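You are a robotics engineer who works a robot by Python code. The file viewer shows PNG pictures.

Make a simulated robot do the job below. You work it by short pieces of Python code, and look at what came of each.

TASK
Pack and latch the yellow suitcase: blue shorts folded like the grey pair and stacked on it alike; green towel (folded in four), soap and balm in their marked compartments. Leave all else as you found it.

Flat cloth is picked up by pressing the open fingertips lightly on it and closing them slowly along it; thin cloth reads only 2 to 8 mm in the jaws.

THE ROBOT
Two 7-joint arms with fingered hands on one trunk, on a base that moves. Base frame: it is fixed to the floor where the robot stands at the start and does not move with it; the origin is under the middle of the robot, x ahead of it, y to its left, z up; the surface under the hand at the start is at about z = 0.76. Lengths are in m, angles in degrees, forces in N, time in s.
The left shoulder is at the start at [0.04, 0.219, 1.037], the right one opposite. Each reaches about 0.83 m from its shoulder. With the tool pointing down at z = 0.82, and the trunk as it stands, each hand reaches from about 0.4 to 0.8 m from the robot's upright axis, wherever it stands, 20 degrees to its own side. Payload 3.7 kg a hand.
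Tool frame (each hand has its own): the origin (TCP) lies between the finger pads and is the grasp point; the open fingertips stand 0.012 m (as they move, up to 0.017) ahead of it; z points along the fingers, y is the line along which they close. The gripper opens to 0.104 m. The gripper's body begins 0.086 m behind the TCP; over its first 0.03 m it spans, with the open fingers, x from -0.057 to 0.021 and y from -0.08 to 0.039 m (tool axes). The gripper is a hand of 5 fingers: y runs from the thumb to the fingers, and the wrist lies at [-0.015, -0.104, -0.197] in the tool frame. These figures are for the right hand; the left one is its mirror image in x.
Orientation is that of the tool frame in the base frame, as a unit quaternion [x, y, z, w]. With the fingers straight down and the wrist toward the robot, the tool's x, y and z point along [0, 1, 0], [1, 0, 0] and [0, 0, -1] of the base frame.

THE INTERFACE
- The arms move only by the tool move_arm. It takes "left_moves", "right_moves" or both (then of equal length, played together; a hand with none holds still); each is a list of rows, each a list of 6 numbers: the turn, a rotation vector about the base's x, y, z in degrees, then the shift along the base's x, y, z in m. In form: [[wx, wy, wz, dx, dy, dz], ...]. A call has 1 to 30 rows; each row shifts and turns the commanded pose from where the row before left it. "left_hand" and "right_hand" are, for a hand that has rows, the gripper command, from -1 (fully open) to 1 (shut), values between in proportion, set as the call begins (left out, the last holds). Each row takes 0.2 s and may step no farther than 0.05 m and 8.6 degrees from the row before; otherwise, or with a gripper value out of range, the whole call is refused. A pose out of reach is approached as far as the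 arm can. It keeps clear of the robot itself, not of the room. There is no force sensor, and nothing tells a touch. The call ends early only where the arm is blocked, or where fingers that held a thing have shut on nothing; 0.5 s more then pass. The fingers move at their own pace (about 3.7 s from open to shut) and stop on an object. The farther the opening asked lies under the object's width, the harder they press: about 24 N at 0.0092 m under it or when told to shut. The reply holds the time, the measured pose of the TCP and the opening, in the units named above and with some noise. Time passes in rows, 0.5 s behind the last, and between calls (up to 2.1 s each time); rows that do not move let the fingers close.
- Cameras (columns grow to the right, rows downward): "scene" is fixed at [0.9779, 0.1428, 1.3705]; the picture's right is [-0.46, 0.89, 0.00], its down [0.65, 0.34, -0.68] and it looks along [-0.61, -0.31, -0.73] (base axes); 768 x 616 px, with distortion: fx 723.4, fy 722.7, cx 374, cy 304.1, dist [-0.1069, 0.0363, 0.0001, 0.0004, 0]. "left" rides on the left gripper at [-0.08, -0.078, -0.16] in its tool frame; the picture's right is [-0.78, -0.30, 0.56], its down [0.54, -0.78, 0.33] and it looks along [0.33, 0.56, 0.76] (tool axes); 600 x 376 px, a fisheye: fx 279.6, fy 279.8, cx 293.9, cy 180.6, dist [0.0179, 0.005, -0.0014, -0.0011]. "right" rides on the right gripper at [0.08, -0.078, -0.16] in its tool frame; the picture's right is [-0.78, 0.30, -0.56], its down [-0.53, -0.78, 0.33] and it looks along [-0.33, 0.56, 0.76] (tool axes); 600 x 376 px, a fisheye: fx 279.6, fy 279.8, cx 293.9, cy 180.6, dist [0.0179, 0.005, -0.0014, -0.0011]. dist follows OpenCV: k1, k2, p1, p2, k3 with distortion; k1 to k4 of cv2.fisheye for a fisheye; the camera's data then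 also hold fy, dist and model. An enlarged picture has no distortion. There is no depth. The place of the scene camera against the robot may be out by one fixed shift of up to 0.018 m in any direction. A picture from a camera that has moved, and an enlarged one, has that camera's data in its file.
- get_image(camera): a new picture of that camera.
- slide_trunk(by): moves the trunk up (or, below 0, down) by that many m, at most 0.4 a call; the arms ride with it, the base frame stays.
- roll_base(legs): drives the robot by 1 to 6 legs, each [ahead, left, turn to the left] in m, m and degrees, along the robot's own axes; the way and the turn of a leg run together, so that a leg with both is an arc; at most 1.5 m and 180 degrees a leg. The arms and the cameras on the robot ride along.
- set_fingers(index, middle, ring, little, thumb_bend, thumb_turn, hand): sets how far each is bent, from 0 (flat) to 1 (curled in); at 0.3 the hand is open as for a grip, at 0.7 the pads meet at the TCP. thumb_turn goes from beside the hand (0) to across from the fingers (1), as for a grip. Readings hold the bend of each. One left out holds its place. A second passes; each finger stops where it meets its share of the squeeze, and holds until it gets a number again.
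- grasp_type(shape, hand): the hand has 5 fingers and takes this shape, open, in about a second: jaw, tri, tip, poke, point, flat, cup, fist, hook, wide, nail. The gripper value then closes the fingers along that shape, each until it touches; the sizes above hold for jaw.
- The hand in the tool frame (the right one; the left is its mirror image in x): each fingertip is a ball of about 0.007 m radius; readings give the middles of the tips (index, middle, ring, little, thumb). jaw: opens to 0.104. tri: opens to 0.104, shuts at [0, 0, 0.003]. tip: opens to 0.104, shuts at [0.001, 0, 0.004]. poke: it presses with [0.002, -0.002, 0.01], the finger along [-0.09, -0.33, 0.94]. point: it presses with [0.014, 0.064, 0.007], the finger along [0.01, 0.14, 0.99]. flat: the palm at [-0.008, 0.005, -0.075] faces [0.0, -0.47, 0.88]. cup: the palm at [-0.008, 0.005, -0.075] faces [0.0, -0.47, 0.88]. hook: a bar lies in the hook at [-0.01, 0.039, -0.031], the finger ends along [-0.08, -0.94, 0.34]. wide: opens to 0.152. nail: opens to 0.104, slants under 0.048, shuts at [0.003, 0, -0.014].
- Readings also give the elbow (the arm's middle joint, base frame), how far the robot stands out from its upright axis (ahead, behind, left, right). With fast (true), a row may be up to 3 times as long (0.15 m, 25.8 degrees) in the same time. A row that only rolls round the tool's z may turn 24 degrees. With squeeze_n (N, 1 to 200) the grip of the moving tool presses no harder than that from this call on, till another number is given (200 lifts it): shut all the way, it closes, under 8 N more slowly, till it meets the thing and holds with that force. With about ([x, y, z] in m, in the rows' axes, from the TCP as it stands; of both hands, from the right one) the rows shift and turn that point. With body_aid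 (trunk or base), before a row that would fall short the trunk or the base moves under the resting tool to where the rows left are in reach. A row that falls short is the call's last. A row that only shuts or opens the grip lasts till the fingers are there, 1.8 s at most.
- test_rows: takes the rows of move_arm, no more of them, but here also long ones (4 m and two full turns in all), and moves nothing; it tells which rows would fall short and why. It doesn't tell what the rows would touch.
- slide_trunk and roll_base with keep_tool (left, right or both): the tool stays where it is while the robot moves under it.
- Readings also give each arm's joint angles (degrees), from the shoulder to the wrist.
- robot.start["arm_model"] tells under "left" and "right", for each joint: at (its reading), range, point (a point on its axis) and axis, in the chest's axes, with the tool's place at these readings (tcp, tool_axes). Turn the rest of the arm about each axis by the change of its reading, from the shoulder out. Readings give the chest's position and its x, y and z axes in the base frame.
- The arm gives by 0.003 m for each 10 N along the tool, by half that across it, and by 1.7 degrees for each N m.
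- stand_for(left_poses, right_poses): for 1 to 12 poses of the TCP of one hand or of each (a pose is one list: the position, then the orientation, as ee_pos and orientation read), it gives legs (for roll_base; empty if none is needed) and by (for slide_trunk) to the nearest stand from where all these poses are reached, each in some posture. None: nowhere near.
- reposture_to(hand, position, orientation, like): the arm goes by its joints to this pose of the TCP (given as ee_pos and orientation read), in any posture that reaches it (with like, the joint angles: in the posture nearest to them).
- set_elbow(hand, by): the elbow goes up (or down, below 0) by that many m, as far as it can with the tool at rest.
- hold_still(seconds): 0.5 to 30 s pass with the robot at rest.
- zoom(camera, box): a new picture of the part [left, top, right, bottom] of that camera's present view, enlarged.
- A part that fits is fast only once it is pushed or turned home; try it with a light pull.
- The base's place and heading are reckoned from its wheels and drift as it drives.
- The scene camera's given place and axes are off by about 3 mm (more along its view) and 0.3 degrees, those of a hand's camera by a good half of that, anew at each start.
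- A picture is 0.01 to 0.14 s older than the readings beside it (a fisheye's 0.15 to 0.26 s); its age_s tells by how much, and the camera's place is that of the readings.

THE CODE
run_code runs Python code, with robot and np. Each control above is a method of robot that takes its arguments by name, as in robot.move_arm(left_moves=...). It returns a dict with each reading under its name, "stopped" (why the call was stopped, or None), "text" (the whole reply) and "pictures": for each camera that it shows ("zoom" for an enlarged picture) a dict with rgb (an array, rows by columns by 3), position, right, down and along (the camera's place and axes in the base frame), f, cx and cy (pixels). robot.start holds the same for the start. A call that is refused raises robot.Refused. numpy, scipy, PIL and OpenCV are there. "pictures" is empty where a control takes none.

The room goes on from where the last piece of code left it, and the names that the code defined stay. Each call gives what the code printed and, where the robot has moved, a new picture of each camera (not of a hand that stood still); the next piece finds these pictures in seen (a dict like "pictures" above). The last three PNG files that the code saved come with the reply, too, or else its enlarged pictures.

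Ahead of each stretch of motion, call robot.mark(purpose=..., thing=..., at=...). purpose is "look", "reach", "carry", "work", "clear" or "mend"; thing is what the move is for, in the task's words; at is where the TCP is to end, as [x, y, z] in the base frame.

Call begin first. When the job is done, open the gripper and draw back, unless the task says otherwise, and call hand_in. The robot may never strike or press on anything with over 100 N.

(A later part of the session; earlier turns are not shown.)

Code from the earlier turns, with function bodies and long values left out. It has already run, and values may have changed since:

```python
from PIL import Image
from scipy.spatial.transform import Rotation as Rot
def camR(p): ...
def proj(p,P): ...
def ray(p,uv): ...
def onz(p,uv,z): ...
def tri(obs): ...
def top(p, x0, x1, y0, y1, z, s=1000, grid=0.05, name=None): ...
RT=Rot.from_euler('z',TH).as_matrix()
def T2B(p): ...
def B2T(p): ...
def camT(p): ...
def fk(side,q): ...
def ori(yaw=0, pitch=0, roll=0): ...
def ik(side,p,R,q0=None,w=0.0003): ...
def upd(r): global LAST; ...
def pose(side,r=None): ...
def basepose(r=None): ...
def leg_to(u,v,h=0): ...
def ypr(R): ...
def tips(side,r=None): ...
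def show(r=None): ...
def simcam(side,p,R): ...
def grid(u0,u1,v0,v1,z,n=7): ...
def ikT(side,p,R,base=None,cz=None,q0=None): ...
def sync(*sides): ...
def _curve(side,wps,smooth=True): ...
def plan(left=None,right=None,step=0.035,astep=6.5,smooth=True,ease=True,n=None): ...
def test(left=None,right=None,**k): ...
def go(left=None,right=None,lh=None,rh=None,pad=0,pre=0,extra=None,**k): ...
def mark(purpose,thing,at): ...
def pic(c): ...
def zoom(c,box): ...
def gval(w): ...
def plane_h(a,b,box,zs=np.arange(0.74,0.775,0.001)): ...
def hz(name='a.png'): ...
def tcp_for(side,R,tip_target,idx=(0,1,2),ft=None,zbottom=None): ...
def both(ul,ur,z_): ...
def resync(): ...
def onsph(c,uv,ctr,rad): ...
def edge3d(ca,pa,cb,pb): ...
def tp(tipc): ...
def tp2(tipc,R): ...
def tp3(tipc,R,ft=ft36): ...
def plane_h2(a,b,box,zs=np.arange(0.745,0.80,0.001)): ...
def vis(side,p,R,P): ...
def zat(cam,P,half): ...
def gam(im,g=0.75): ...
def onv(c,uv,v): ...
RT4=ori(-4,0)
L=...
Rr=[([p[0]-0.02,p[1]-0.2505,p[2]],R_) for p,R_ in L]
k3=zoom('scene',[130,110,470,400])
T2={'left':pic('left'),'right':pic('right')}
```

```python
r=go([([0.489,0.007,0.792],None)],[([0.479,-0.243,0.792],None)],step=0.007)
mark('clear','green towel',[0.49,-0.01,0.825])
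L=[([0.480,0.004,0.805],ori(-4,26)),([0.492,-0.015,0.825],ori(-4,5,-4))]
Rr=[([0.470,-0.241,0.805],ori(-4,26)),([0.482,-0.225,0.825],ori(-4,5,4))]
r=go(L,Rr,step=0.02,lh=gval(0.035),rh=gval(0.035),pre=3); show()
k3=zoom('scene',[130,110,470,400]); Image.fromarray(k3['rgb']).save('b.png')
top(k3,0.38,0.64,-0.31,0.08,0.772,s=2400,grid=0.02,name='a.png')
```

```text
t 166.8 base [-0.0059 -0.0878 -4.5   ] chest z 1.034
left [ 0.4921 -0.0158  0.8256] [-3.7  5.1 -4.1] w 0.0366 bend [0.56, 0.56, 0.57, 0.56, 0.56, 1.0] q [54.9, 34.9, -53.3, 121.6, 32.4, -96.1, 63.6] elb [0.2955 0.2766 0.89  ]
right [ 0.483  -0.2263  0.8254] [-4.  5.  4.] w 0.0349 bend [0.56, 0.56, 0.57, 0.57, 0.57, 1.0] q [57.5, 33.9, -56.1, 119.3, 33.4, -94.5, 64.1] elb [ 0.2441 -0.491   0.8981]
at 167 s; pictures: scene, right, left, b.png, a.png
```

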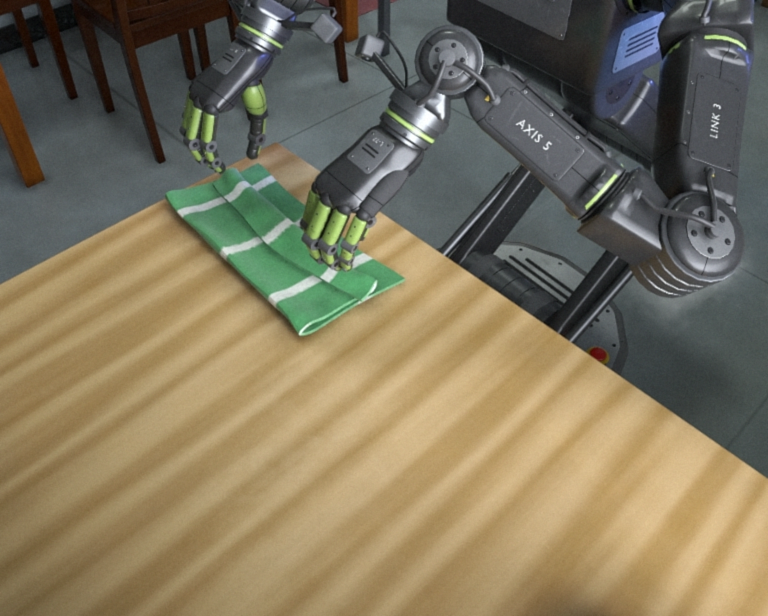

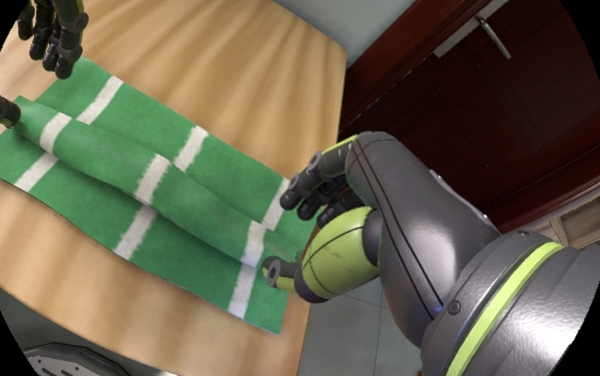

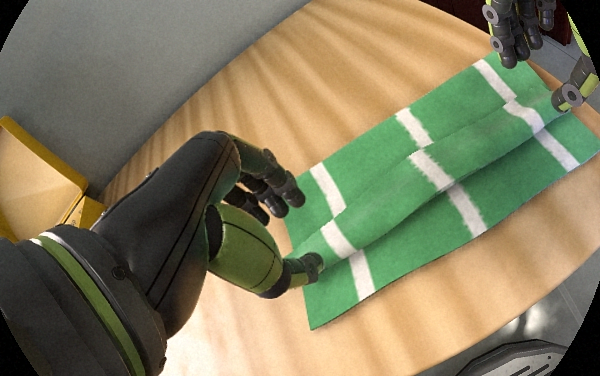

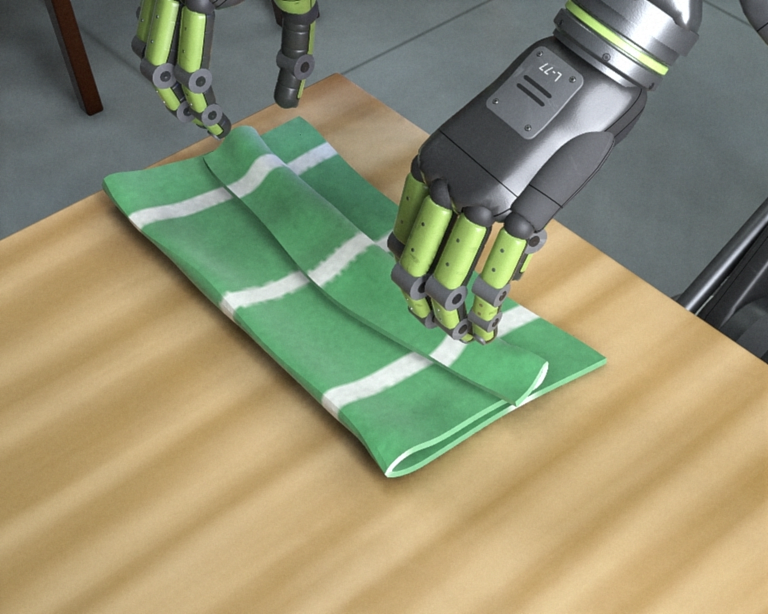

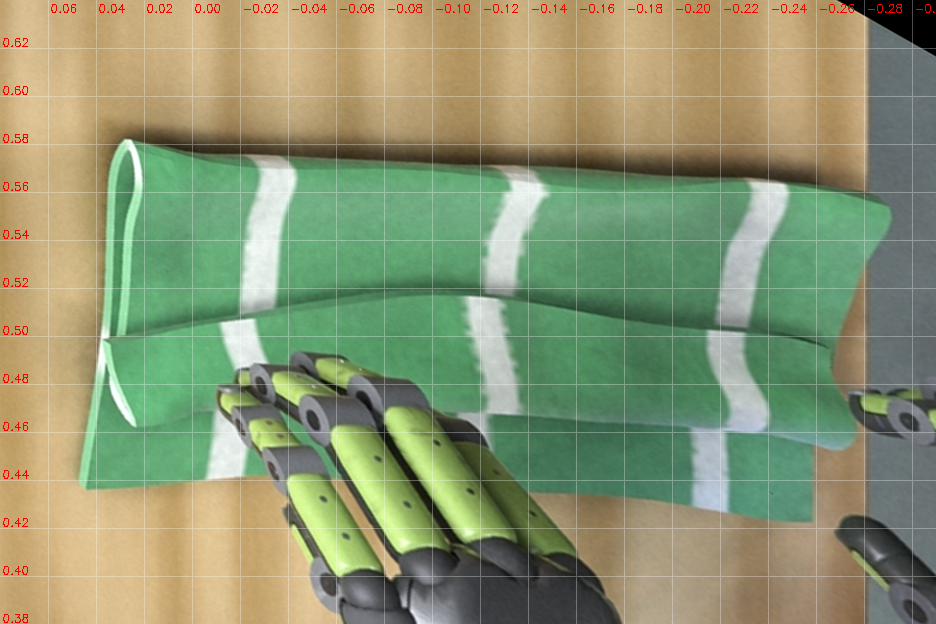

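```python
RL_=ori(-4,-14,-9); RR_=ori(-4,-14,9)
def both(ul,ur,z_): 
    return tcp_for('left',RL_,[ul,-0.025+(0.53-ul)*0.07,z_]),tcp_for('right',RR_,[ur,-0.222+(0.52-ur)*0.07,z_])
mark('work','green towel',[0.44,-0.03,0.785])
A=[both(0.536,0.53,0.79),both(0.536,0.529,0.7665)]
r=go([(a[0],RL_) for a in A],[(a[1],RR_) for a in A],step=0.018); 
B=[both(0.50,0.493,0.7665),both(0.462,0.452,0.768)]
r=go([(a[0],RL_) for a in B],[(a[1],RR_) for a in B],step=0.013); show()
k3=zoom('scene',[130,110,470,400]); Image.fromarray(k3['rgb']).save('b.png'); hz('a.png')
```

```text
t 170.2 base [-0.0059 -0.0879 -4.5   ] chest z 1.0335
left [ 0.4382 -0.0299  0.7871] [ -4.  -13.9  -9.2] w 0.0366 bend [0.56, 0.56, 0.57, 0.56, 0.56, 1.0] q [50.5, 32.1, -49.2, 118.4, 46.9, -101.6, 66.0] elb [0.289  0.2649 0.868 ]
right [ 0.4303 -0.2067  0.7865] [ -3.9 -13.9   8.8] w 0.0352 bend [0.56, 0.57, 0.57, 0.57, 0.57, 1.0] q [53.9, 31.9, -53.2, 116.3, 48.5, -99.3, 66.7] elb [ 0.2407 -0.4815  0.8799]
at 170 s; pictures: scene, right, left, b.png, a.png
```

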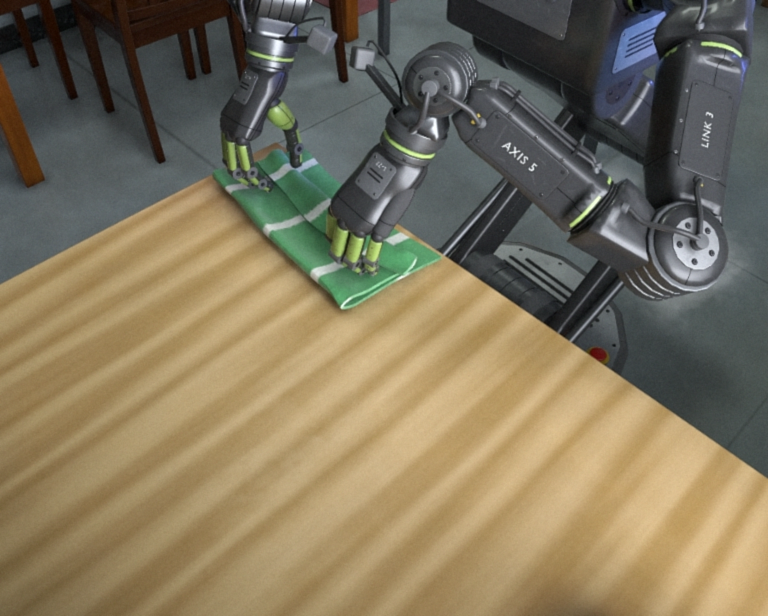

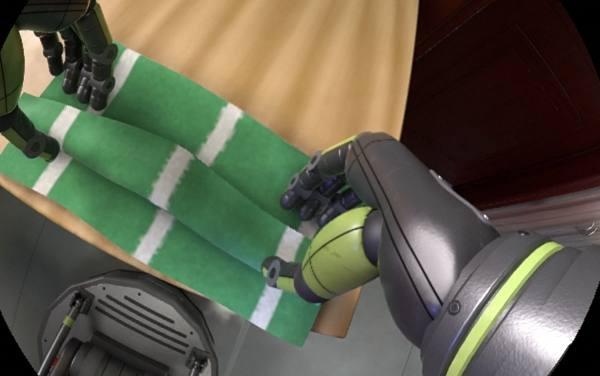

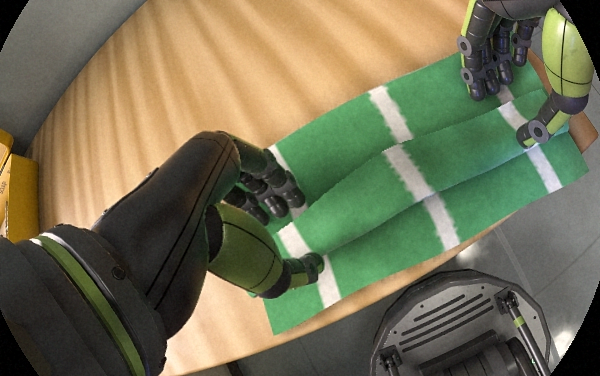

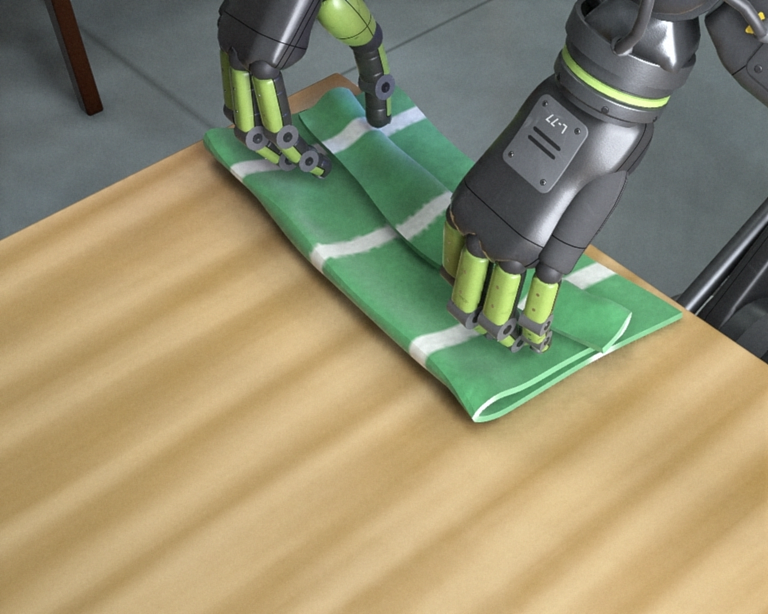

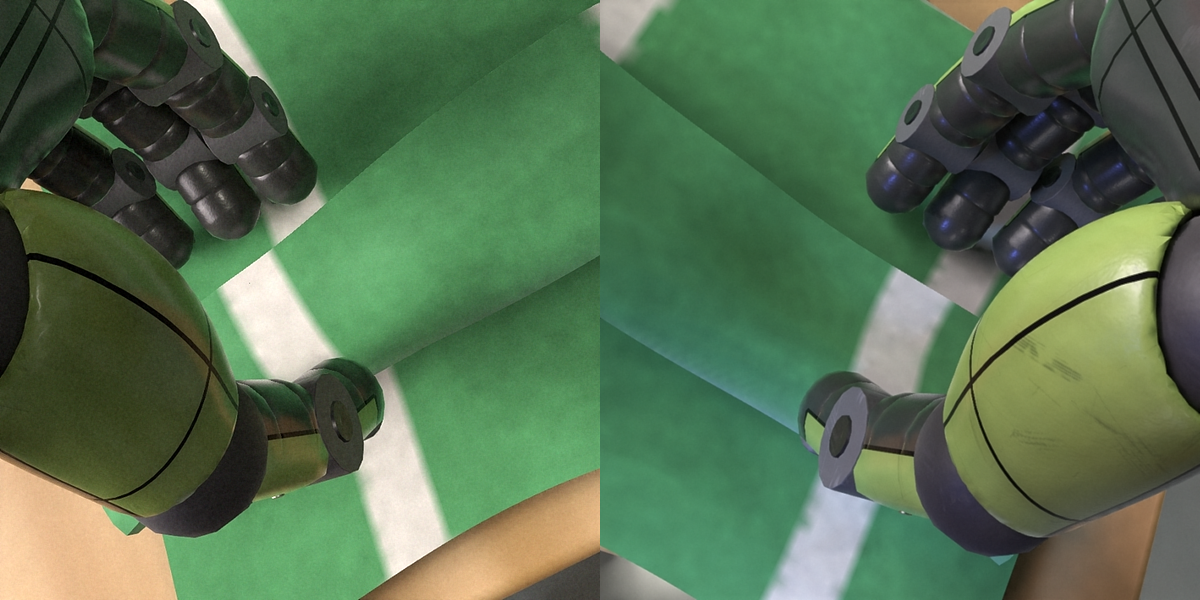

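```python
mark('mend','green towel',[0.55,0.0,0.785])
def both2(ul,ur,z_,dv=0): 
    return tcp_for('left',RL_,[ul,-0.025+dv,z_]),tcp_for('right',RR_,[ur,-0.222+dv,z_])
B=[both2(0.475,0.467,0.7655,0.006),both2(0.575,0.57,0.7655,0.03)]
r=go([(a[0],RL_) for a in B],[(a[1],RR_) for a in B],step=0.02)
B=[both2(0.576,0.571,0.773,0.03)]
r=go([(a[0],RL_) for a in B],[(a[1],RR_) for a in B],step=0.01); show(); print(tips('left'),tips('right'))
k3=zoom('scene',[100,140,440,430]); Image.fromarray(k3['rgb']).save('b.png'); hz('a.png')
top(k3,0.40,0.66,-0.29,0.10,0.775,s=2400,grid=0.02,name='c.png')
```

```text
t 173.0 base [-0.0059 -0.0879 -4.5   ] chest z 1.0345
left [ 0.5531 -0.0044  0.7911] [ -4.1 -14.1  -9.3] w 0.0355 bend [0.56, 0.56, 0.56, 0.56, 0.56, 1.0] q [58.5, 29.1, -48.4, 92.4, 49.6, -91.6, 48.9] elb [0.3158 0.2488 0.8981]
right [ 0.55   -0.1801  0.7917] [ -3.8 -14.1   8.8] w 0.0351 bend [0.57, 0.56, 0.57, 0.57, 0.56, 1.0] q [64.1, 18.9, -55.7, 84.9, 47.7, -90.3, 53.9] elb [ 0.2943 -0.4184  0.912 ]
[[ 0.5759 -0.012   0.7821]
 [ 0.5769  0.0047  0.7793]
 [ 0.5793  0.0216  0.7809]
 [ 0.5835  0.0375  0.7892]
 [ 0.5275 -0.0029  0.7948]] [[ 0.573  -0.1753  0.7832]
 [ 0.5723 -0.1918  0.7797]
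 [ 0.5716 -0.209   0.7821]
 [ 0.5743 -0.2256  0.7905]
 [ 0.5247 -0.1774  0.7943]]
at 173 s; pictures: scene, right, left, b.png, a.png, c.png
```

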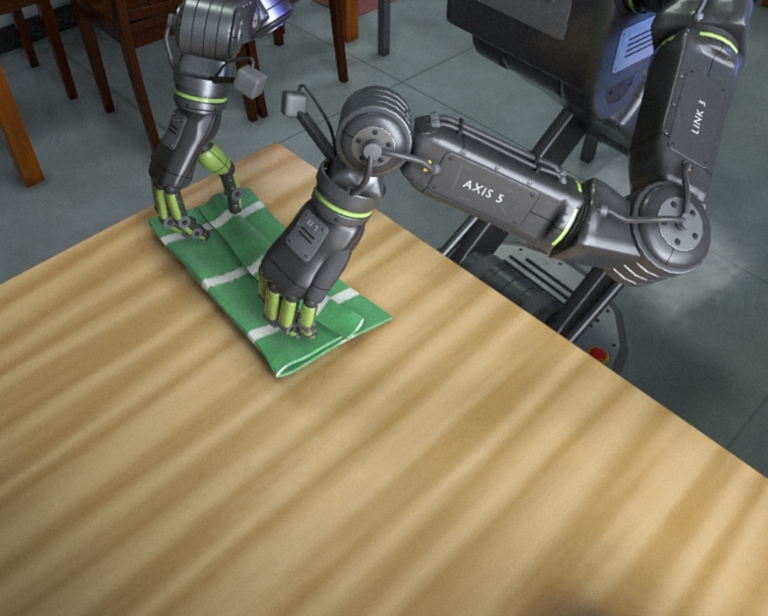

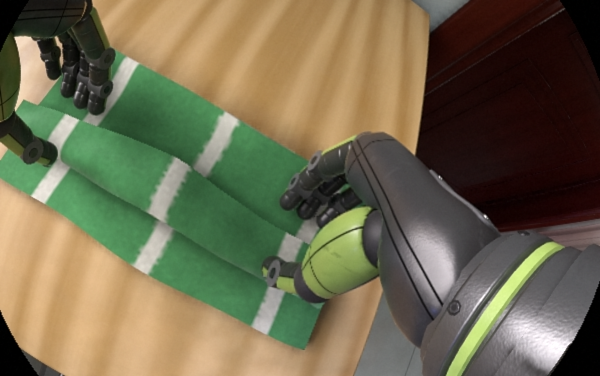

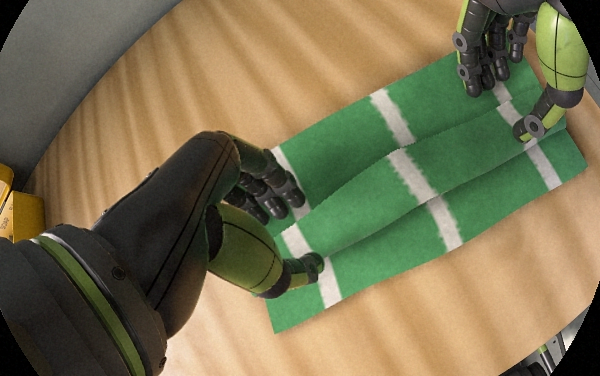

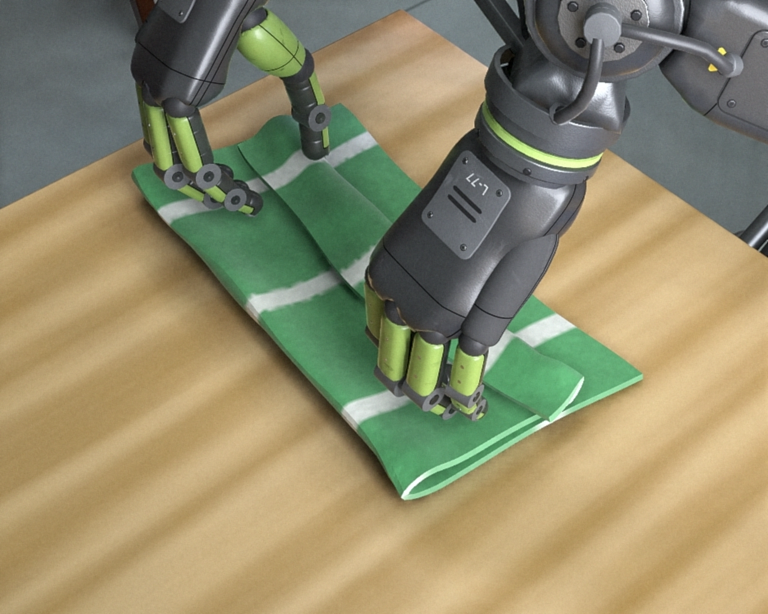

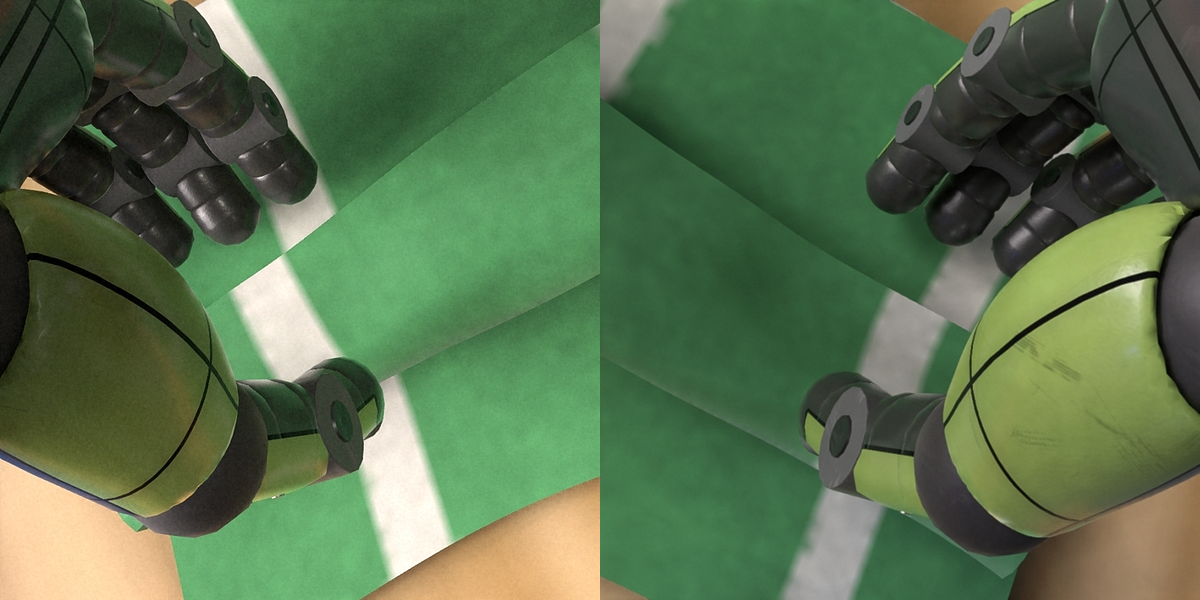

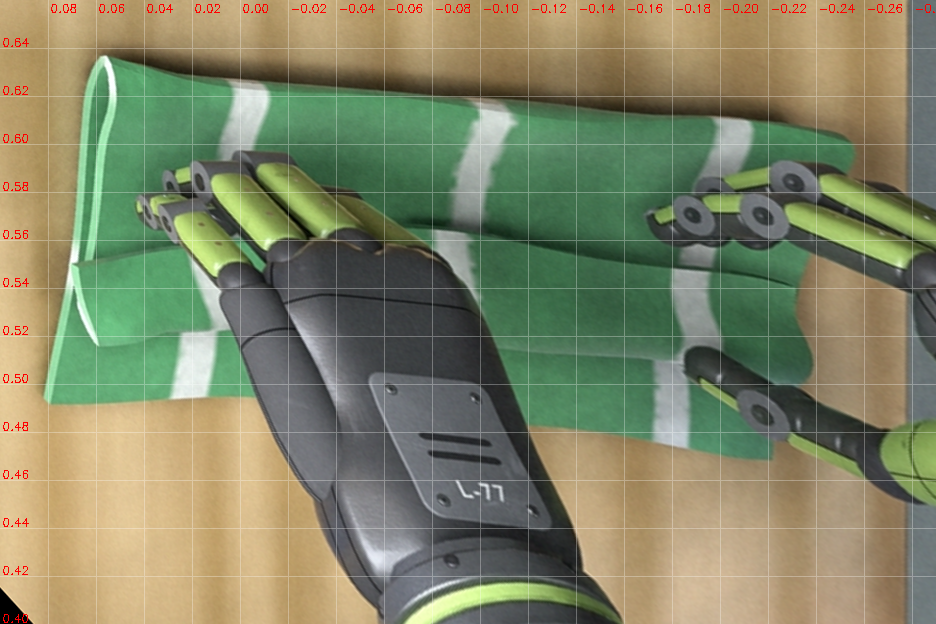

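```python
mark('work','green towel',[0.47,0.0,0.79])
B=[both2(0.556,0.548,0.772,0.031),both2(0.535,0.527,0.773,0.033)]
r=go([(a[0],RL_) for a in B],[(a[1],RR_) for a in B],step=0.01)
k3=zoom('scene',[100,140,440,430]); Image.fromarray(k3['rgb']).save('b.png'); hz('a.png')
```

```text
at 175 s; pictures: scene, right, left, b.png, a.png
```

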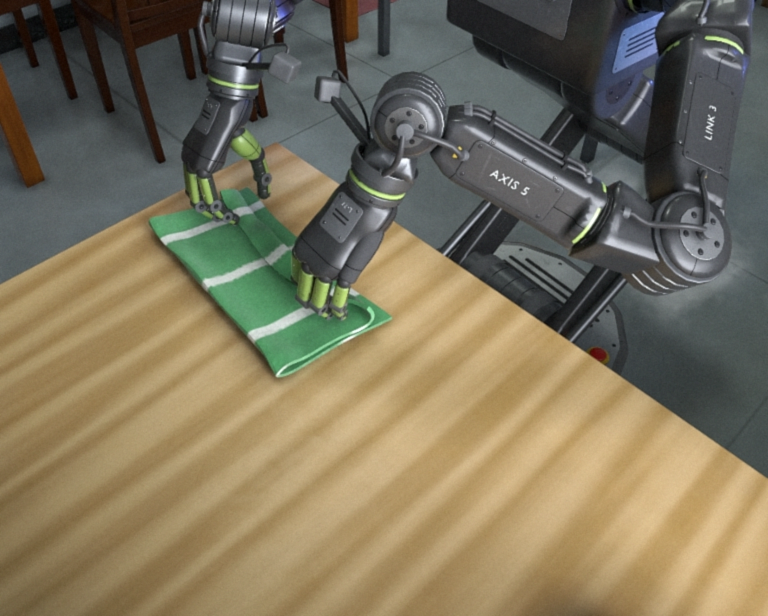

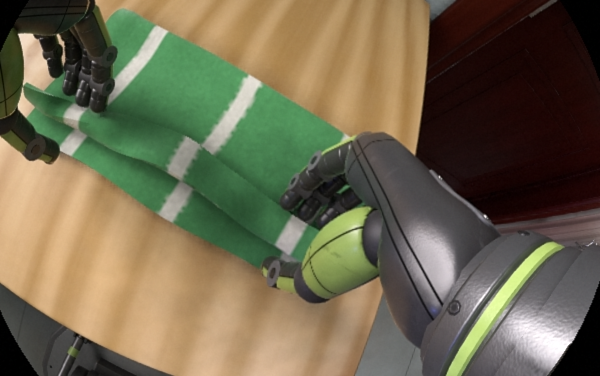

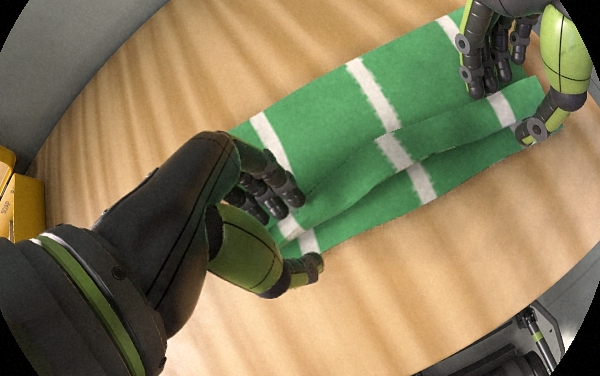

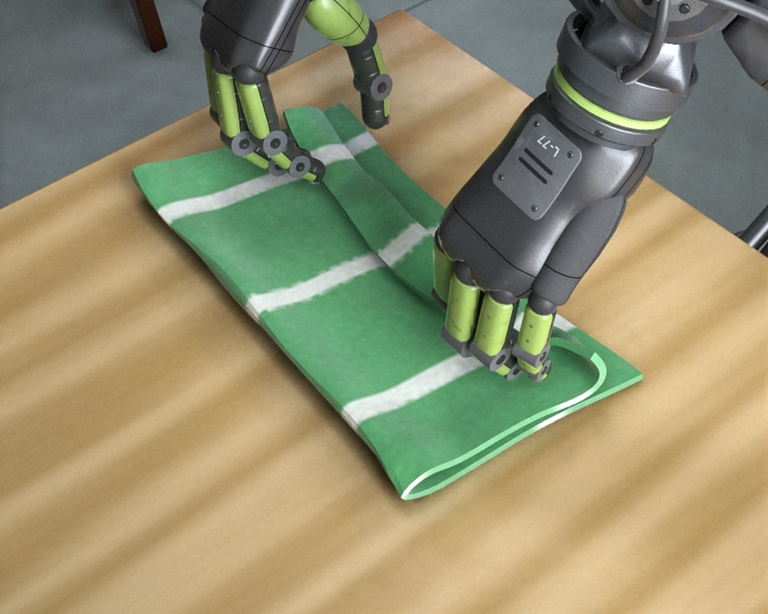

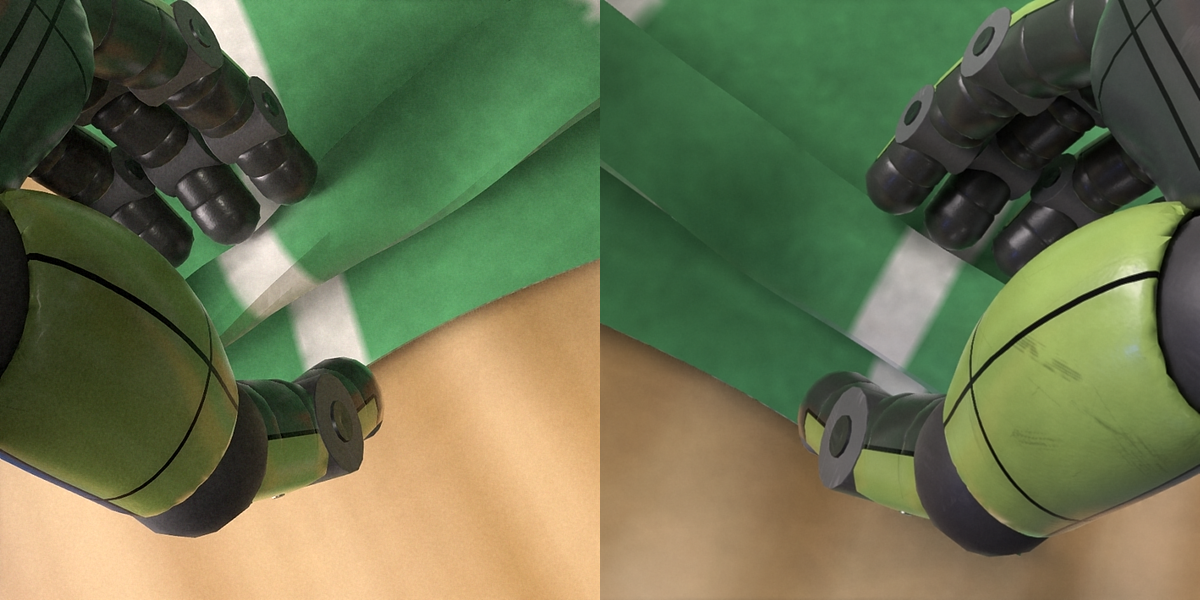

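```python
B=[both2(0.512,0.504,0.778,0.035),both2(0.49,0.48,0.776,0.036),both2(0.468,0.455,0.774,0.037)]
r=go([(a[0],RL_) for a in B],[(a[1],RR_) for a in B],step=0.012); show()
k3=zoom('scene',[100,140,440,430]); Image.fromarray(k3['rgb']).save('b.png')
top(k3,0.40,0.66,-0.29,0.10,0.772,s=2400,grid=0.02,name='c.png')
```

```text
t 176.8 base [-0.0059 -0.0879 -4.5   ] chest z 1.0345
left [0.4448 0.0024 0.793 ] [ -3.9 -14.   -9.1] w 0.0355 bend [0.56, 0.56, 0.56, 0.56, 0.56, 1.0] q [49.8, 37.1, -46.2, 118.9, 50.2, -99.9, 62.6] elb [0.2785 0.2896 0.8761]
right [ 0.4344 -0.1736  0.7933] [ -3.8 -14.1   8.8] w 0.0349 bend [0.57, 0.56, 0.57, 0.57, 0.56, 1.0] q [55.9, 26.1, -55.0, 113.9, 46.8, -101.6, 69.1] elb [ 0.2598 -0.4538  0.881 ]
at 177 s; pictures: scene, right, left, b.png, c.png
```

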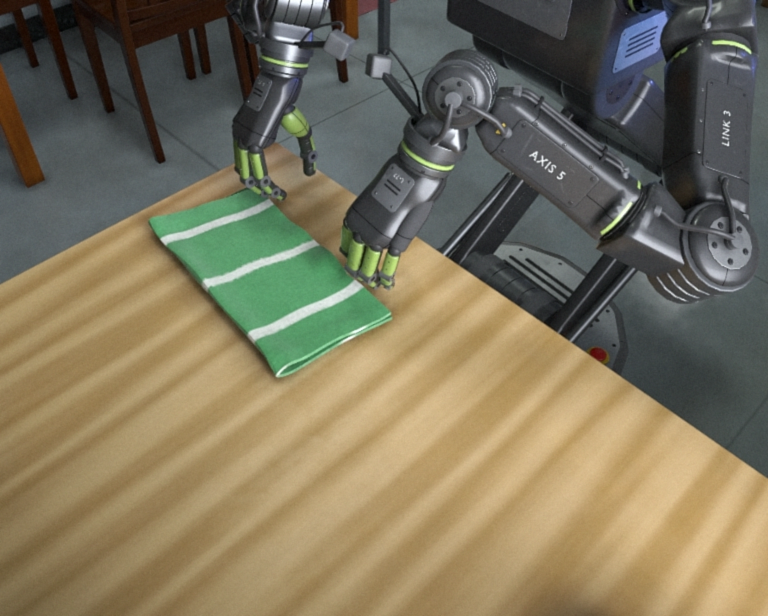

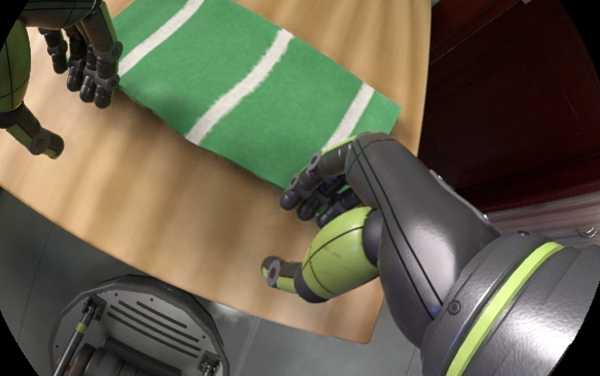

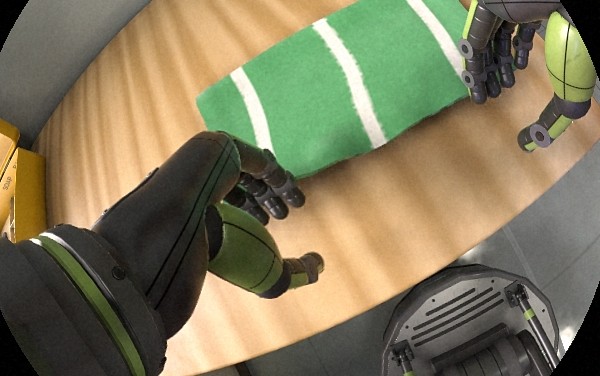

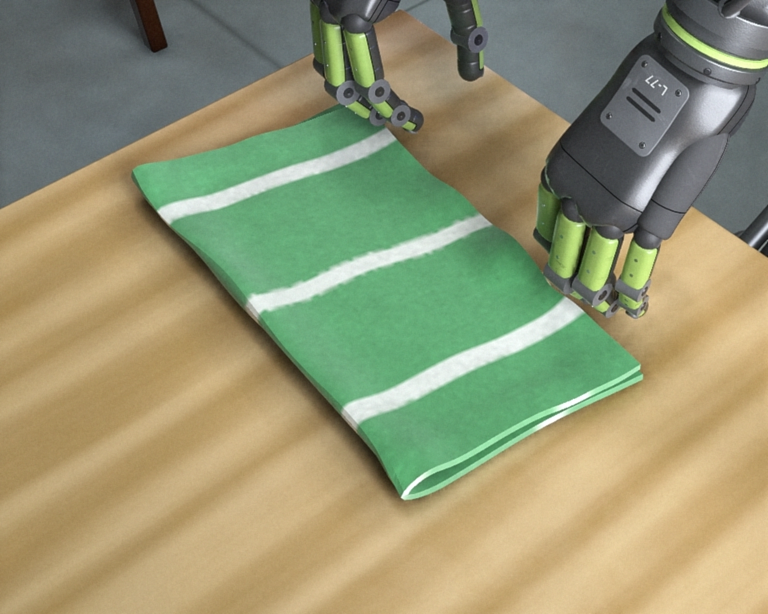

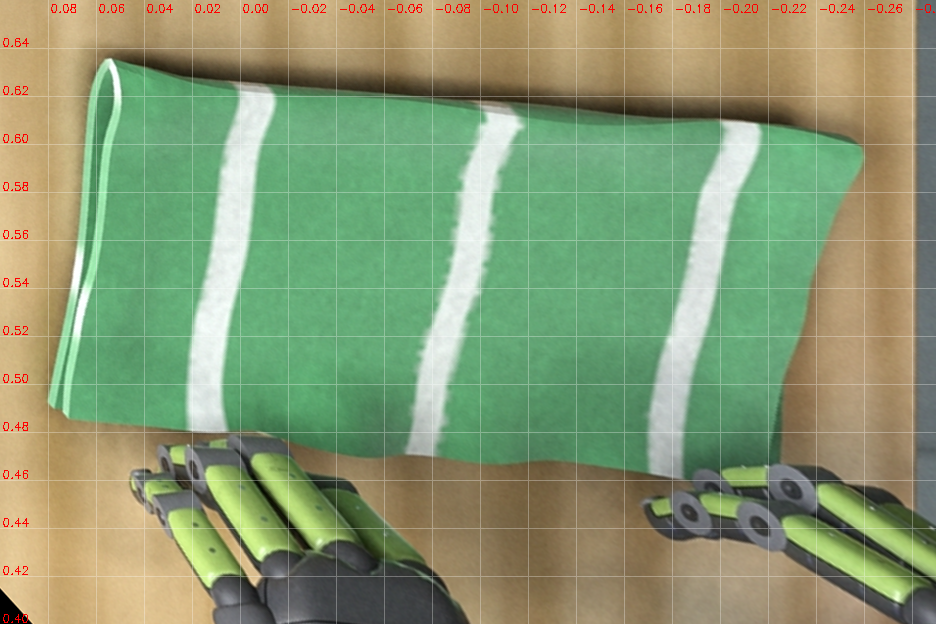

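```python
YT=-7.5
RLm=ori(-90+YT,0); RRm=ori(90+YT,0)
L=[([0.47,0.0,0.835],ori(-20,-8,-5)),([0.57,-0.06,0.85],ori(-75,0,0)),([0.6005,-0.100,0.81],RLm)]
Rr=[([0.44,-0.175,0.835],ori(12,-8,5)),([0.475,-0.13,0.85],ori(62,0,0)),([0.4955,-0.086,0.81],RRm)]
test(L+[([0.6005,-0.100,0.77],RLm),([0.6005,-0.100,0.95],RLm)],Rr+[([0.4955,-0.086,0.77],RRm),([0.4955,-0.086,0.95],RRm)])
for z_ in (0.77,1.0):
    print(ikT('left',[0.6005,-0.1,z_],RLm)); print(ikT('right',[0.4955,-0.086,z_],RRm))
for b in ([0.21,0.34,0],[0.22,0.36,10]):
  for v,z_ in ((0.50,1.0),(0.5,0.92),(0.63,0.79),(0.66,0.81)):
    print(b,v,z_,ikT('left',[0.738,v,z_],ori(-90,0),base=b)[:3],ikT('right',[0.633,v,z_],ori(90,0),base=b)[:3])
```

```text
Traceback (most recent call last):
  File "code94", line 6, in <module>
    test(L+[([0.6005,-0.100,0.77],RLm),([0.6005,-0.100,0.95],RLm)],Rr+[([0.4955,-0.086,0.77],RRm),([0.4955,-0.086,0.95],RRm)])
    ~~~~^^^^^^^^^^^^^^^^^^^^^^^^^^^^^^^^^^^^^^^^^^^^^^^^^^^^^^^^^^^^^^^^^^^^^^^^^^^^^^^^^^^^^^^^^^^^^^^^^^^^^^^^^^^^^^^^^^^^^^
  File "code13", line 42, in test
    r=robot.test_rows(**{s+'_moves':v for s,v in rows.items()}); print(len(next(iter(rows.values()))),'rows:',r['text'][:900]); return r
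Refused: the rows must be a list of 1 to 30 entries
at 177 s; pictures: none, as the robot has not moved
```

```python
test(L+[([0.6005,-0.100,0.77],RLm),([0.6005,-0.100,0.95],RLm)],Rr+[([0.4955,-0.086,0.77],RRm),([0.4955,-0.086,0.95],RRm)],step=0.046,astep=8.2)
for z_ in (0.77,1.0):
    print(ikT('left',[0.6005,-0.1,z_],RLm)); print(ikT('right',[0.4955,-0.086,z_],RRm))
for b in ([0.21,0.34,0],[0.22,0.36,10]):
  for v,z_ in ((0.50,1.0),(0.5,0.92),(0.63,0.79),(0.66,0.81)):
    print(b,v,z_,ikT('left',[0.738,v,z_],ori(-90,0),base=b)[:3],ikT('right',[0.633,v,z_],ori(90,0),base=b)[:3])
```

```text
Traceback (most recent call last):
  File "code95", line 2, in <module>
    test(L+[([0.6005,-0.100,0.77],RLm),([0.6005,-0.100,0.95],RLm)],Rr+[([0.4955,-0.086,0.77],RRm),([0.4955,-0.086,0.95],RRm)],step=0.046,astep=8.2)
    ~~~~^^^^^^^^^^^^^^^^^^^^^^^^^^^^^^^^^^^^^^^^^^^^^^^^^^^^^^^^^^^^^^^^^^^^^^^^^^^^^^^^^^^^^^^^^^^^^^^^^^^^^^^^^^^^^^^^^^^^^^^^^^^^^^^^^^^^^^^^^^^
  File "code13", line 42, in test
    r=robot.test_rows(**{s+'_moves':v for s,v in rows.items()}); print(len(next(iter(rows.values()))),'rows:',r['text'][:900]); return r
Refused: the rows must be a list of 1 to 30 entries
at 177 s; pictures: none, as the robot has not moved
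```

```python
def test(left=None,right=None,**k):
    a={}
    for s,w in (('left',left),('right',right)):
        if not w: continue
        P,Rs=_curve(s,w)
        a[s+'_moves']=[[float(x) for x in np.r_[RT@np.degrees(Rot.from_matrix(Rs[i+1]@Rs[i].T).as_rotvec()),RT@(P[i+1]-P[i])]] for i in range(len(w))]
    r=robot.test_rows(**a); print('test:',r['text'].split('\nleft fingertips')[0].split('\nright fingertips')[0][:700]); return r
test(L+[([0.6005,-0.100,0.77],RLm),([0.6005,-0.100,0.95],RLm)],Rr+[([0.4955,-0.086,0.77],RRm),([0.4955,-0.086,0.95],RRm)])
for z_ in (0.77,1.0):
    print(ikT('left',[0.6005,-0.1,z_],RLm)); print(ikT('right',[0.4955,-0.086,z_],RRm))
for b in ([0.21,0.34,0],[0.22,0.36,10]):
  for v,z_ in ((0.50,1.0),(0.5,0.92),(0.63,0.79),(0.66,0.81)):
    print(b,v,z_,ikT('left',[0.738,v,z_],ori(-90,0),base=b)[:3],ikT('right',[0.633,v,z_],ori(90,0),base=b)[:3])
```

```text
test: every row is in reach
(array([ 71.,   2., -38.,  33.,  72., -87., -74.]), np.float64(0.0), np.float64(0.0), array([[ 0.0446,  0.0595,  1.0351],
       [ 0.05  ,  0.1277,  1.0351],
       [ 0.1398,  0.1238,  1.004 ],
       [ 0.3541,  0.102 ,  0.9463],
       [ 0.4464,  0.0768,  0.9421],
       [ 0.6291,  0.0016,  0.9673],
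       [ 0.6247, -0.0312,  0.9233]]))
(array([ 58.,  11., -50.,  78.,  72., -81., -37.]), np.float64(0.0), np.float64(0.0), array([[ 0.021 , -0.2409,  1.0352],
       [ 0.0156, -0.3092,  1.0352],
       [ 0.0931, -0.3328,  0.9853],
       [ 0.2843, -0.3734,  0.8782],
       [ 0.3616, -0.3206,  0.8984],
       [ 0.4966, -0.1915,  0.9673],
       [ 0.501 , -0.1587,  0.9234]]))
(array([ 103.,   -5.,  -40.,    8.,   80., -100.,  -73.]), np.float64(0.0014), np.float64(0.4), array([[ 0.0446,  0.0595,  1.0351],
       [ 0.05  ,  0.1277,  1.0351],
       [ 0.1415,  0.1119,  1.0559],
       [ 0.3495,  0.0626,  1.1191],
       [ 0.4434,  0.0515,  1.1344],
       [ 0.6261,  0.0025,  1.1968],
       [ 0.6221, -0.0305,  1.1529]]))
(array([  82.,    3.,  -38.,   71.,   79., -101.,  -26.]), np.float64(0.0), np.float64(0.0), array([[ 0.021 , -0.2409,  1.0352],
       [ 0.0156, -0.3092,  1.0352],
       [ 0.1089, -0.3217,  1.0215],
       [ 0.3306, -0.3386,  1.0052],
       [ 0.3954, -0.296 ,  1.0613],
       [ 0.4967, -0.1915,  1.1973],
       [ 0.501 , -0.1587,  1.1534]]))
[0.21, 0.34, 0] 0.5 1.0 (array([  80.,   23.,  -30.,   67.,   87., -113.,  -46.]), np.float64(0.0), np.float64(0.0)) (array([ 82., -10., -44.,  74.,  75., -96., -14.]), np.float64(0.0), np.float64(0.0))
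[0.21, 0.34, 0] 0.5 0.92 (array([  69.,   25.,  -30.,   74.,   84., -108.,  -50.]), np.float64(0.0), np.float64(0.0)) (array([ 73.,  -6., -50.,  81.,  72., -90., -15.]), np.float64(0.0), np.float64(0.0))
[0.21, 0.34, 0] 0.63 0.79 (array([  55.,   37.,  -27.,   65.,   84., -103.,  -74.]), np.float64(0.0), np.float64(0.0)) (array([ 83., -21., -90.,  50.,  97., -53., -23.]), np.float64(0.0006), np.float64(0.2))
[0.21, 0.34, 0] 0.66 0.81 (array([  58.,   39.,  -26.,   61.,   84., -106.,  -77.]), np.float64(0.0), np.float64(0.0)) (array([ 85., -21., -90.,  53.,  97., -49., -20.]), np.float64(0.0146), np.float64(4.0))
[0.22, 0.36, 10] 0.5 1.0 (array([  84.,    7.,  -32.,   56.,   83., -111.,  -51.]), np.float64(0.0), np.float64(0.0)) (array([  79.,    5.,  -41.,   91.,   78., -100.,   -4.]), np.float64(0.0), np.float64(0.0))
[0.22, 0.36, 10] 0.5 0.92 (array([  74.,   10.,  -35.,   64.,   81., -106.,  -53.]), np.float64(0.0), np.float64(0.0)) (array([ 69.,   9., -47.,  97.,  74., -93.,  -6.]), np.float64(0.0), np.float64(0.0))
[0.22, 0.36, 10] 0.63 0.79 (array([  63.,   22.,  -34.,   57.,   80., -102.,  -77.]), np.float64(0.0), np.float64(0.0)) (array([ 63.,  -7., -61.,  72.,  62., -73., -14.]), np.float64(0.0), np.float64(0.0))
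[0.22, 0.36, 10] 0.66 0.81 (array([  66.,   24.,  -33.,   53.,   81., -105.,  -79.]), np.float64(0.0), np.float64(0.0)) (array([ 67., -13., -60.,  65.,  62., -73., -15.]), np.float64(0.0), np.float64(0.0))
at 177 s; pictures: scene
```

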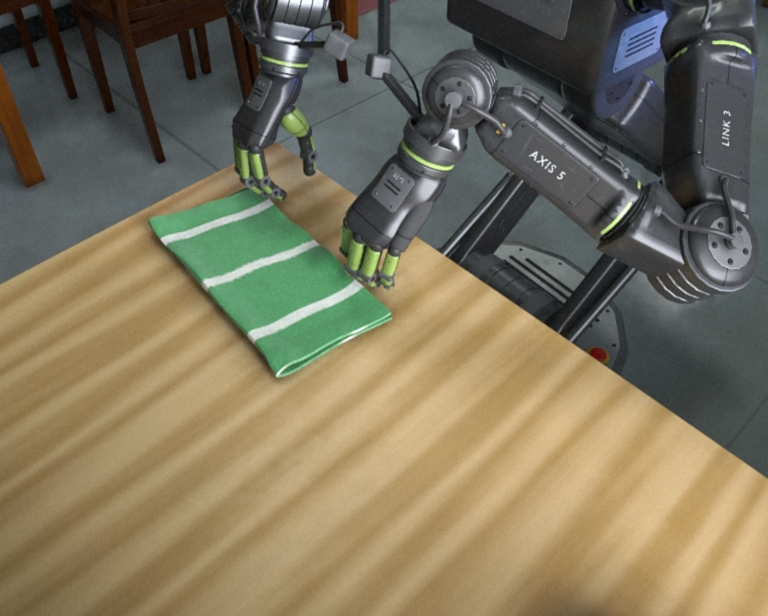

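```python
def spheres(side):
    S=[]
    for x in (0.008,-0.015,-0.042):
        S+=[(x,0.035,-0.005,0.014),(x,0.047,-0.035,0.015),(x,0.03,-0.07,0.016),(x,0.0,-0.095,0.022),(x*0.6-0.006,-0.03,-0.12,0.028)]
    S+=[(0,-0.033,-0.005,0.011),(0,-0.04,-0.04,0.013),(0.005,-0.035,-0.08,0.02),(-0.015,-0.06,-0.165,0.04),(-0.015,-0.104,-0.197,0.055),(0.04,-0.085,-0.172,0.012),(0.06,-0.083,-0.168,0.012),(0.085,-0.085,-0.17,0.026)]
    S=np.array(S)
    if side=='left': S[:,0]*=-1
    return S
def clear2(left,right,**k):
    rows,tr=plan(left,right,**k); SL,SR=spheres('left'),spheres('right'); out=[]
    for i in range(len(tr['left'][0])):
        A=SL[:,:3]@tr['left'][1][i].T+tr['left'][0][i]; B=SR[:,:3]@tr['right'][1][i].T+tr['right'][0][i]
        out.append((np.linalg.norm(A[:,None]-B[None],axis=2)-SL[:,3][:,None]-SR[:,3][None]).min())
    print(len(rows['left']),'rows, clearance',np.round(out,3)); return min(out)
L=[([0.475,0.01,0.835],ori(-22,-8,-5)),([0.58,-0.04,0.85],ori(-75,0,0)),([0.6005,-0.100,0.81],RLm)]
Rr=[([0.44,-0.18,0.835],ori(14,-8,5)),([0.47,-0.15,0.85],ori(62,0,0)),([0.4955,-0.086,0.81],RRm)]
if clear2(L,Rr,step=0.04,astep=7)>0.008:
    mark('reach','green towel',[0.6005,-0.10,0.772])
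    r=go(L,Rr,step=0.04,astep=7,lh=gval(0.048),rh=gval(0.048)); show()
    T3={'left':pic('left'),'right':pic('right')}
    A=top(T3['left'],0.42,0.68,-0.28,0.10,0.763,s=2000,grid=0.02); B=top(T3['right'],0.42,0.68,-0.28,0.10,0.763,s=2000,grid=0.02)
    Image.fromarray(np.hstack([A,B])).save('a.png')
```

```text
15 rows, clearance [0.009 0.016 0.029 0.042 0.06  0.081 0.097 0.088 0.081 0.073 0.058 0.042 0.027 0.023 0.017 0.012]
t 180.3 base [-0.0059 -0.0879 -4.5   ] chest z 1.0341
left [ 0.6014 -0.1004  0.8102] [-97.3   0.2  -0.1] w 0.0471 bend [0.52, 0.52, 0.52, 0.52, 0.52, 1.0] q [74.2, 7.0, -48.0, 41.5, 83.2, -87.2, -66.1] elb [0.3657 0.1263 0.9609]
right [ 0.497  -0.0867  0.8104] [82.6  0.1  0.2] w 0.0469 bend [0.52, 0.52, 0.52, 0.52, 0.52, 1.0] q [65.4, 14.1, -56.2, 81.3, 79.7, -78.9, -30.9] elb [ 0.3044 -0.3936  0.915 ]
at 180 s; pictures: scene, right, left, a.png
```

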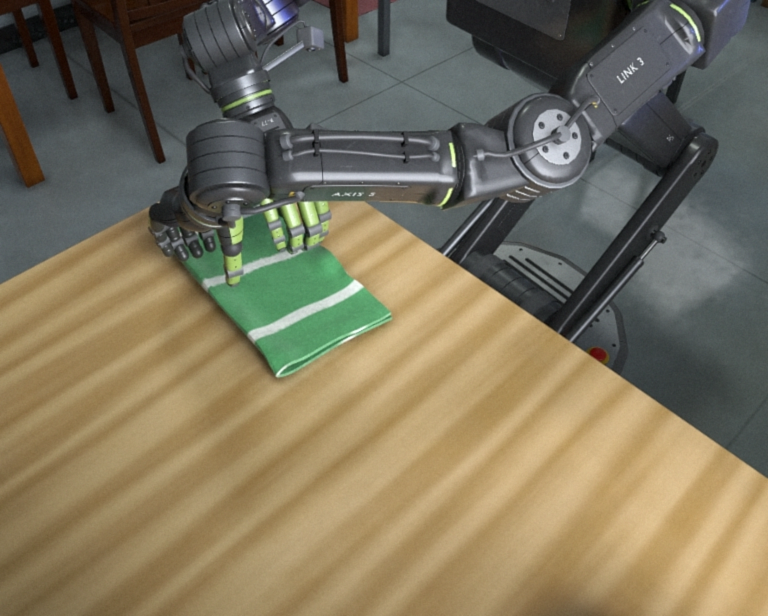

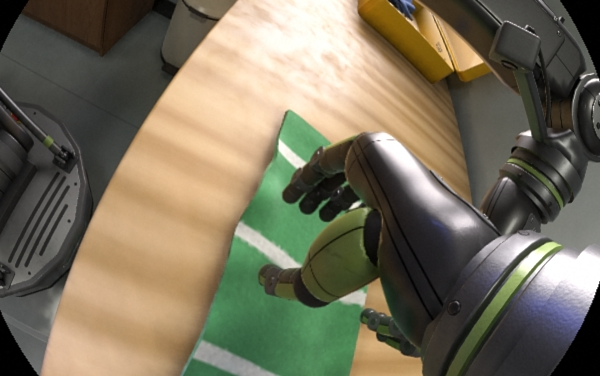

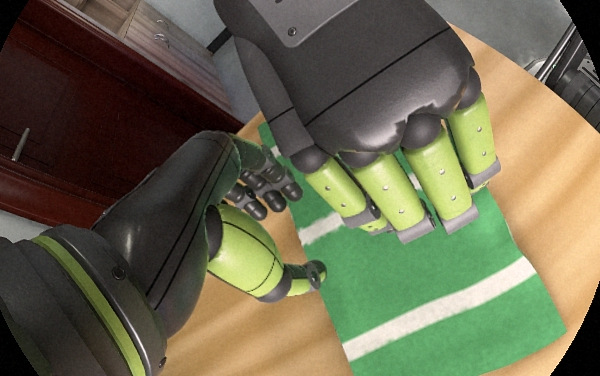

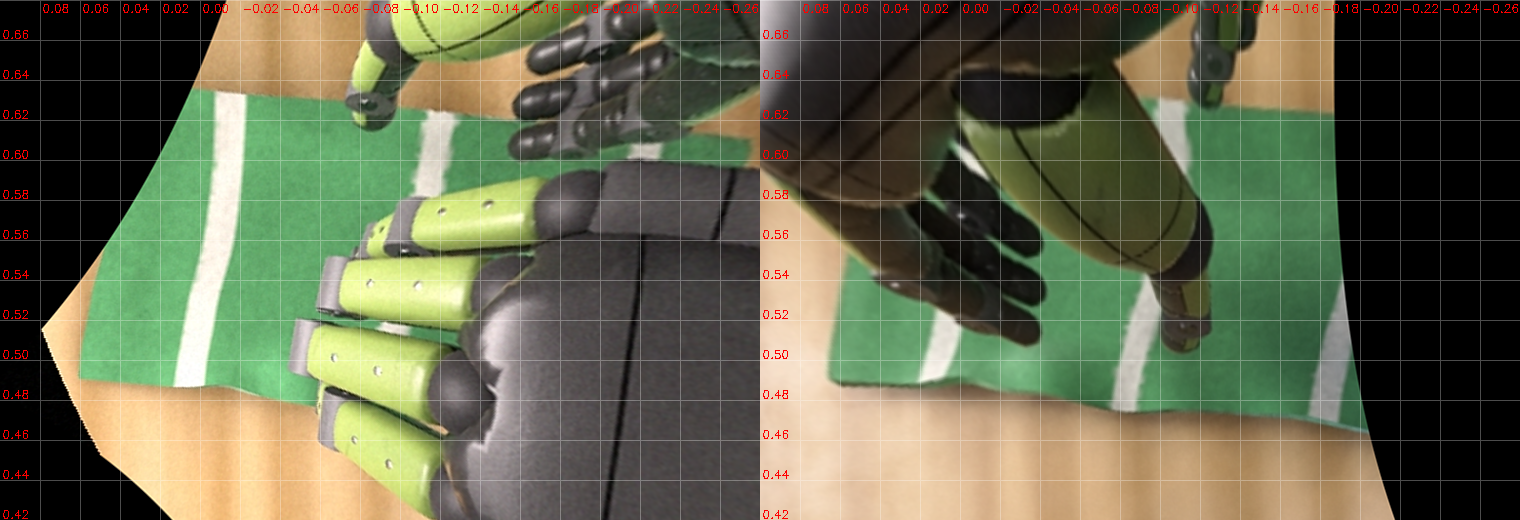

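```python
show()
cs=pic('scene'); cl=pic('left'); cr=pic('right')
print(tips('left')); print(tips('right'))
```

```text
t 180.3 base [-0.0059 -0.0879 -4.5   ] chest z 1.0341
left [ 0.6014 -0.1004  0.8102] [-97.3   0.2  -0.1] w 0.0471 bend [0.52, 0.52, 0.52, 0.52, 0.52, 1.0] q [74.2, 7.0, -48.0, 41.5, 83.2, -87.2, -66.1] elb [0.3657 0.1263 0.9609]
right [ 0.497  -0.0867  0.8104] [82.6  0.1  0.2] w 0.0469 bend [0.52, 0.52, 0.52, 0.52, 0.52, 1.0] q [65.4, 14.1, -56.2, 81.3, 79.7, -78.9, -30.9] elb [ 0.3044 -0.3936  0.915 ]
[[ 0.5914 -0.1308  0.8065]
 [ 0.6079 -0.1322  0.806 ]
 [ 0.6248 -0.135   0.8105]
 [ 0.6385 -0.1383  0.8229]
 [ 0.6054 -0.0686  0.8073]]
[[ 0.4954 -0.0554  0.8069]
 [ 0.5116 -0.0568  0.8069]
 [ 0.5292 -0.0588  0.8105]
 [ 0.5442 -0.0586  0.8218]
 [ 0.4929 -0.1183  0.8076]]
at 180 s; pictures: none, as the robot has not moved
```

```python
from PIL import Image
print(type(cs), cs.keys() if hasattr(cs,'keys') else None)
Image.fromarray(cs['rgb']).save('s.png')
Image.fromarray(np.vstack([cl['rgb'],cr['rgb']])).resize((1200,1504)).save('h.png')
top(cs,0.35,0.8,-0.32,0.2,0.764,s=1600,name='t.png')
```

```text
<class 'dict'> dict_keys(['position', 'right', 'down', 'along', 'f', 'cx', 'cy', 'fy', 'dist', 'model', 'age_s', 'rgb'])
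at 180 s; pictures: s.png, h.png, t.png
```

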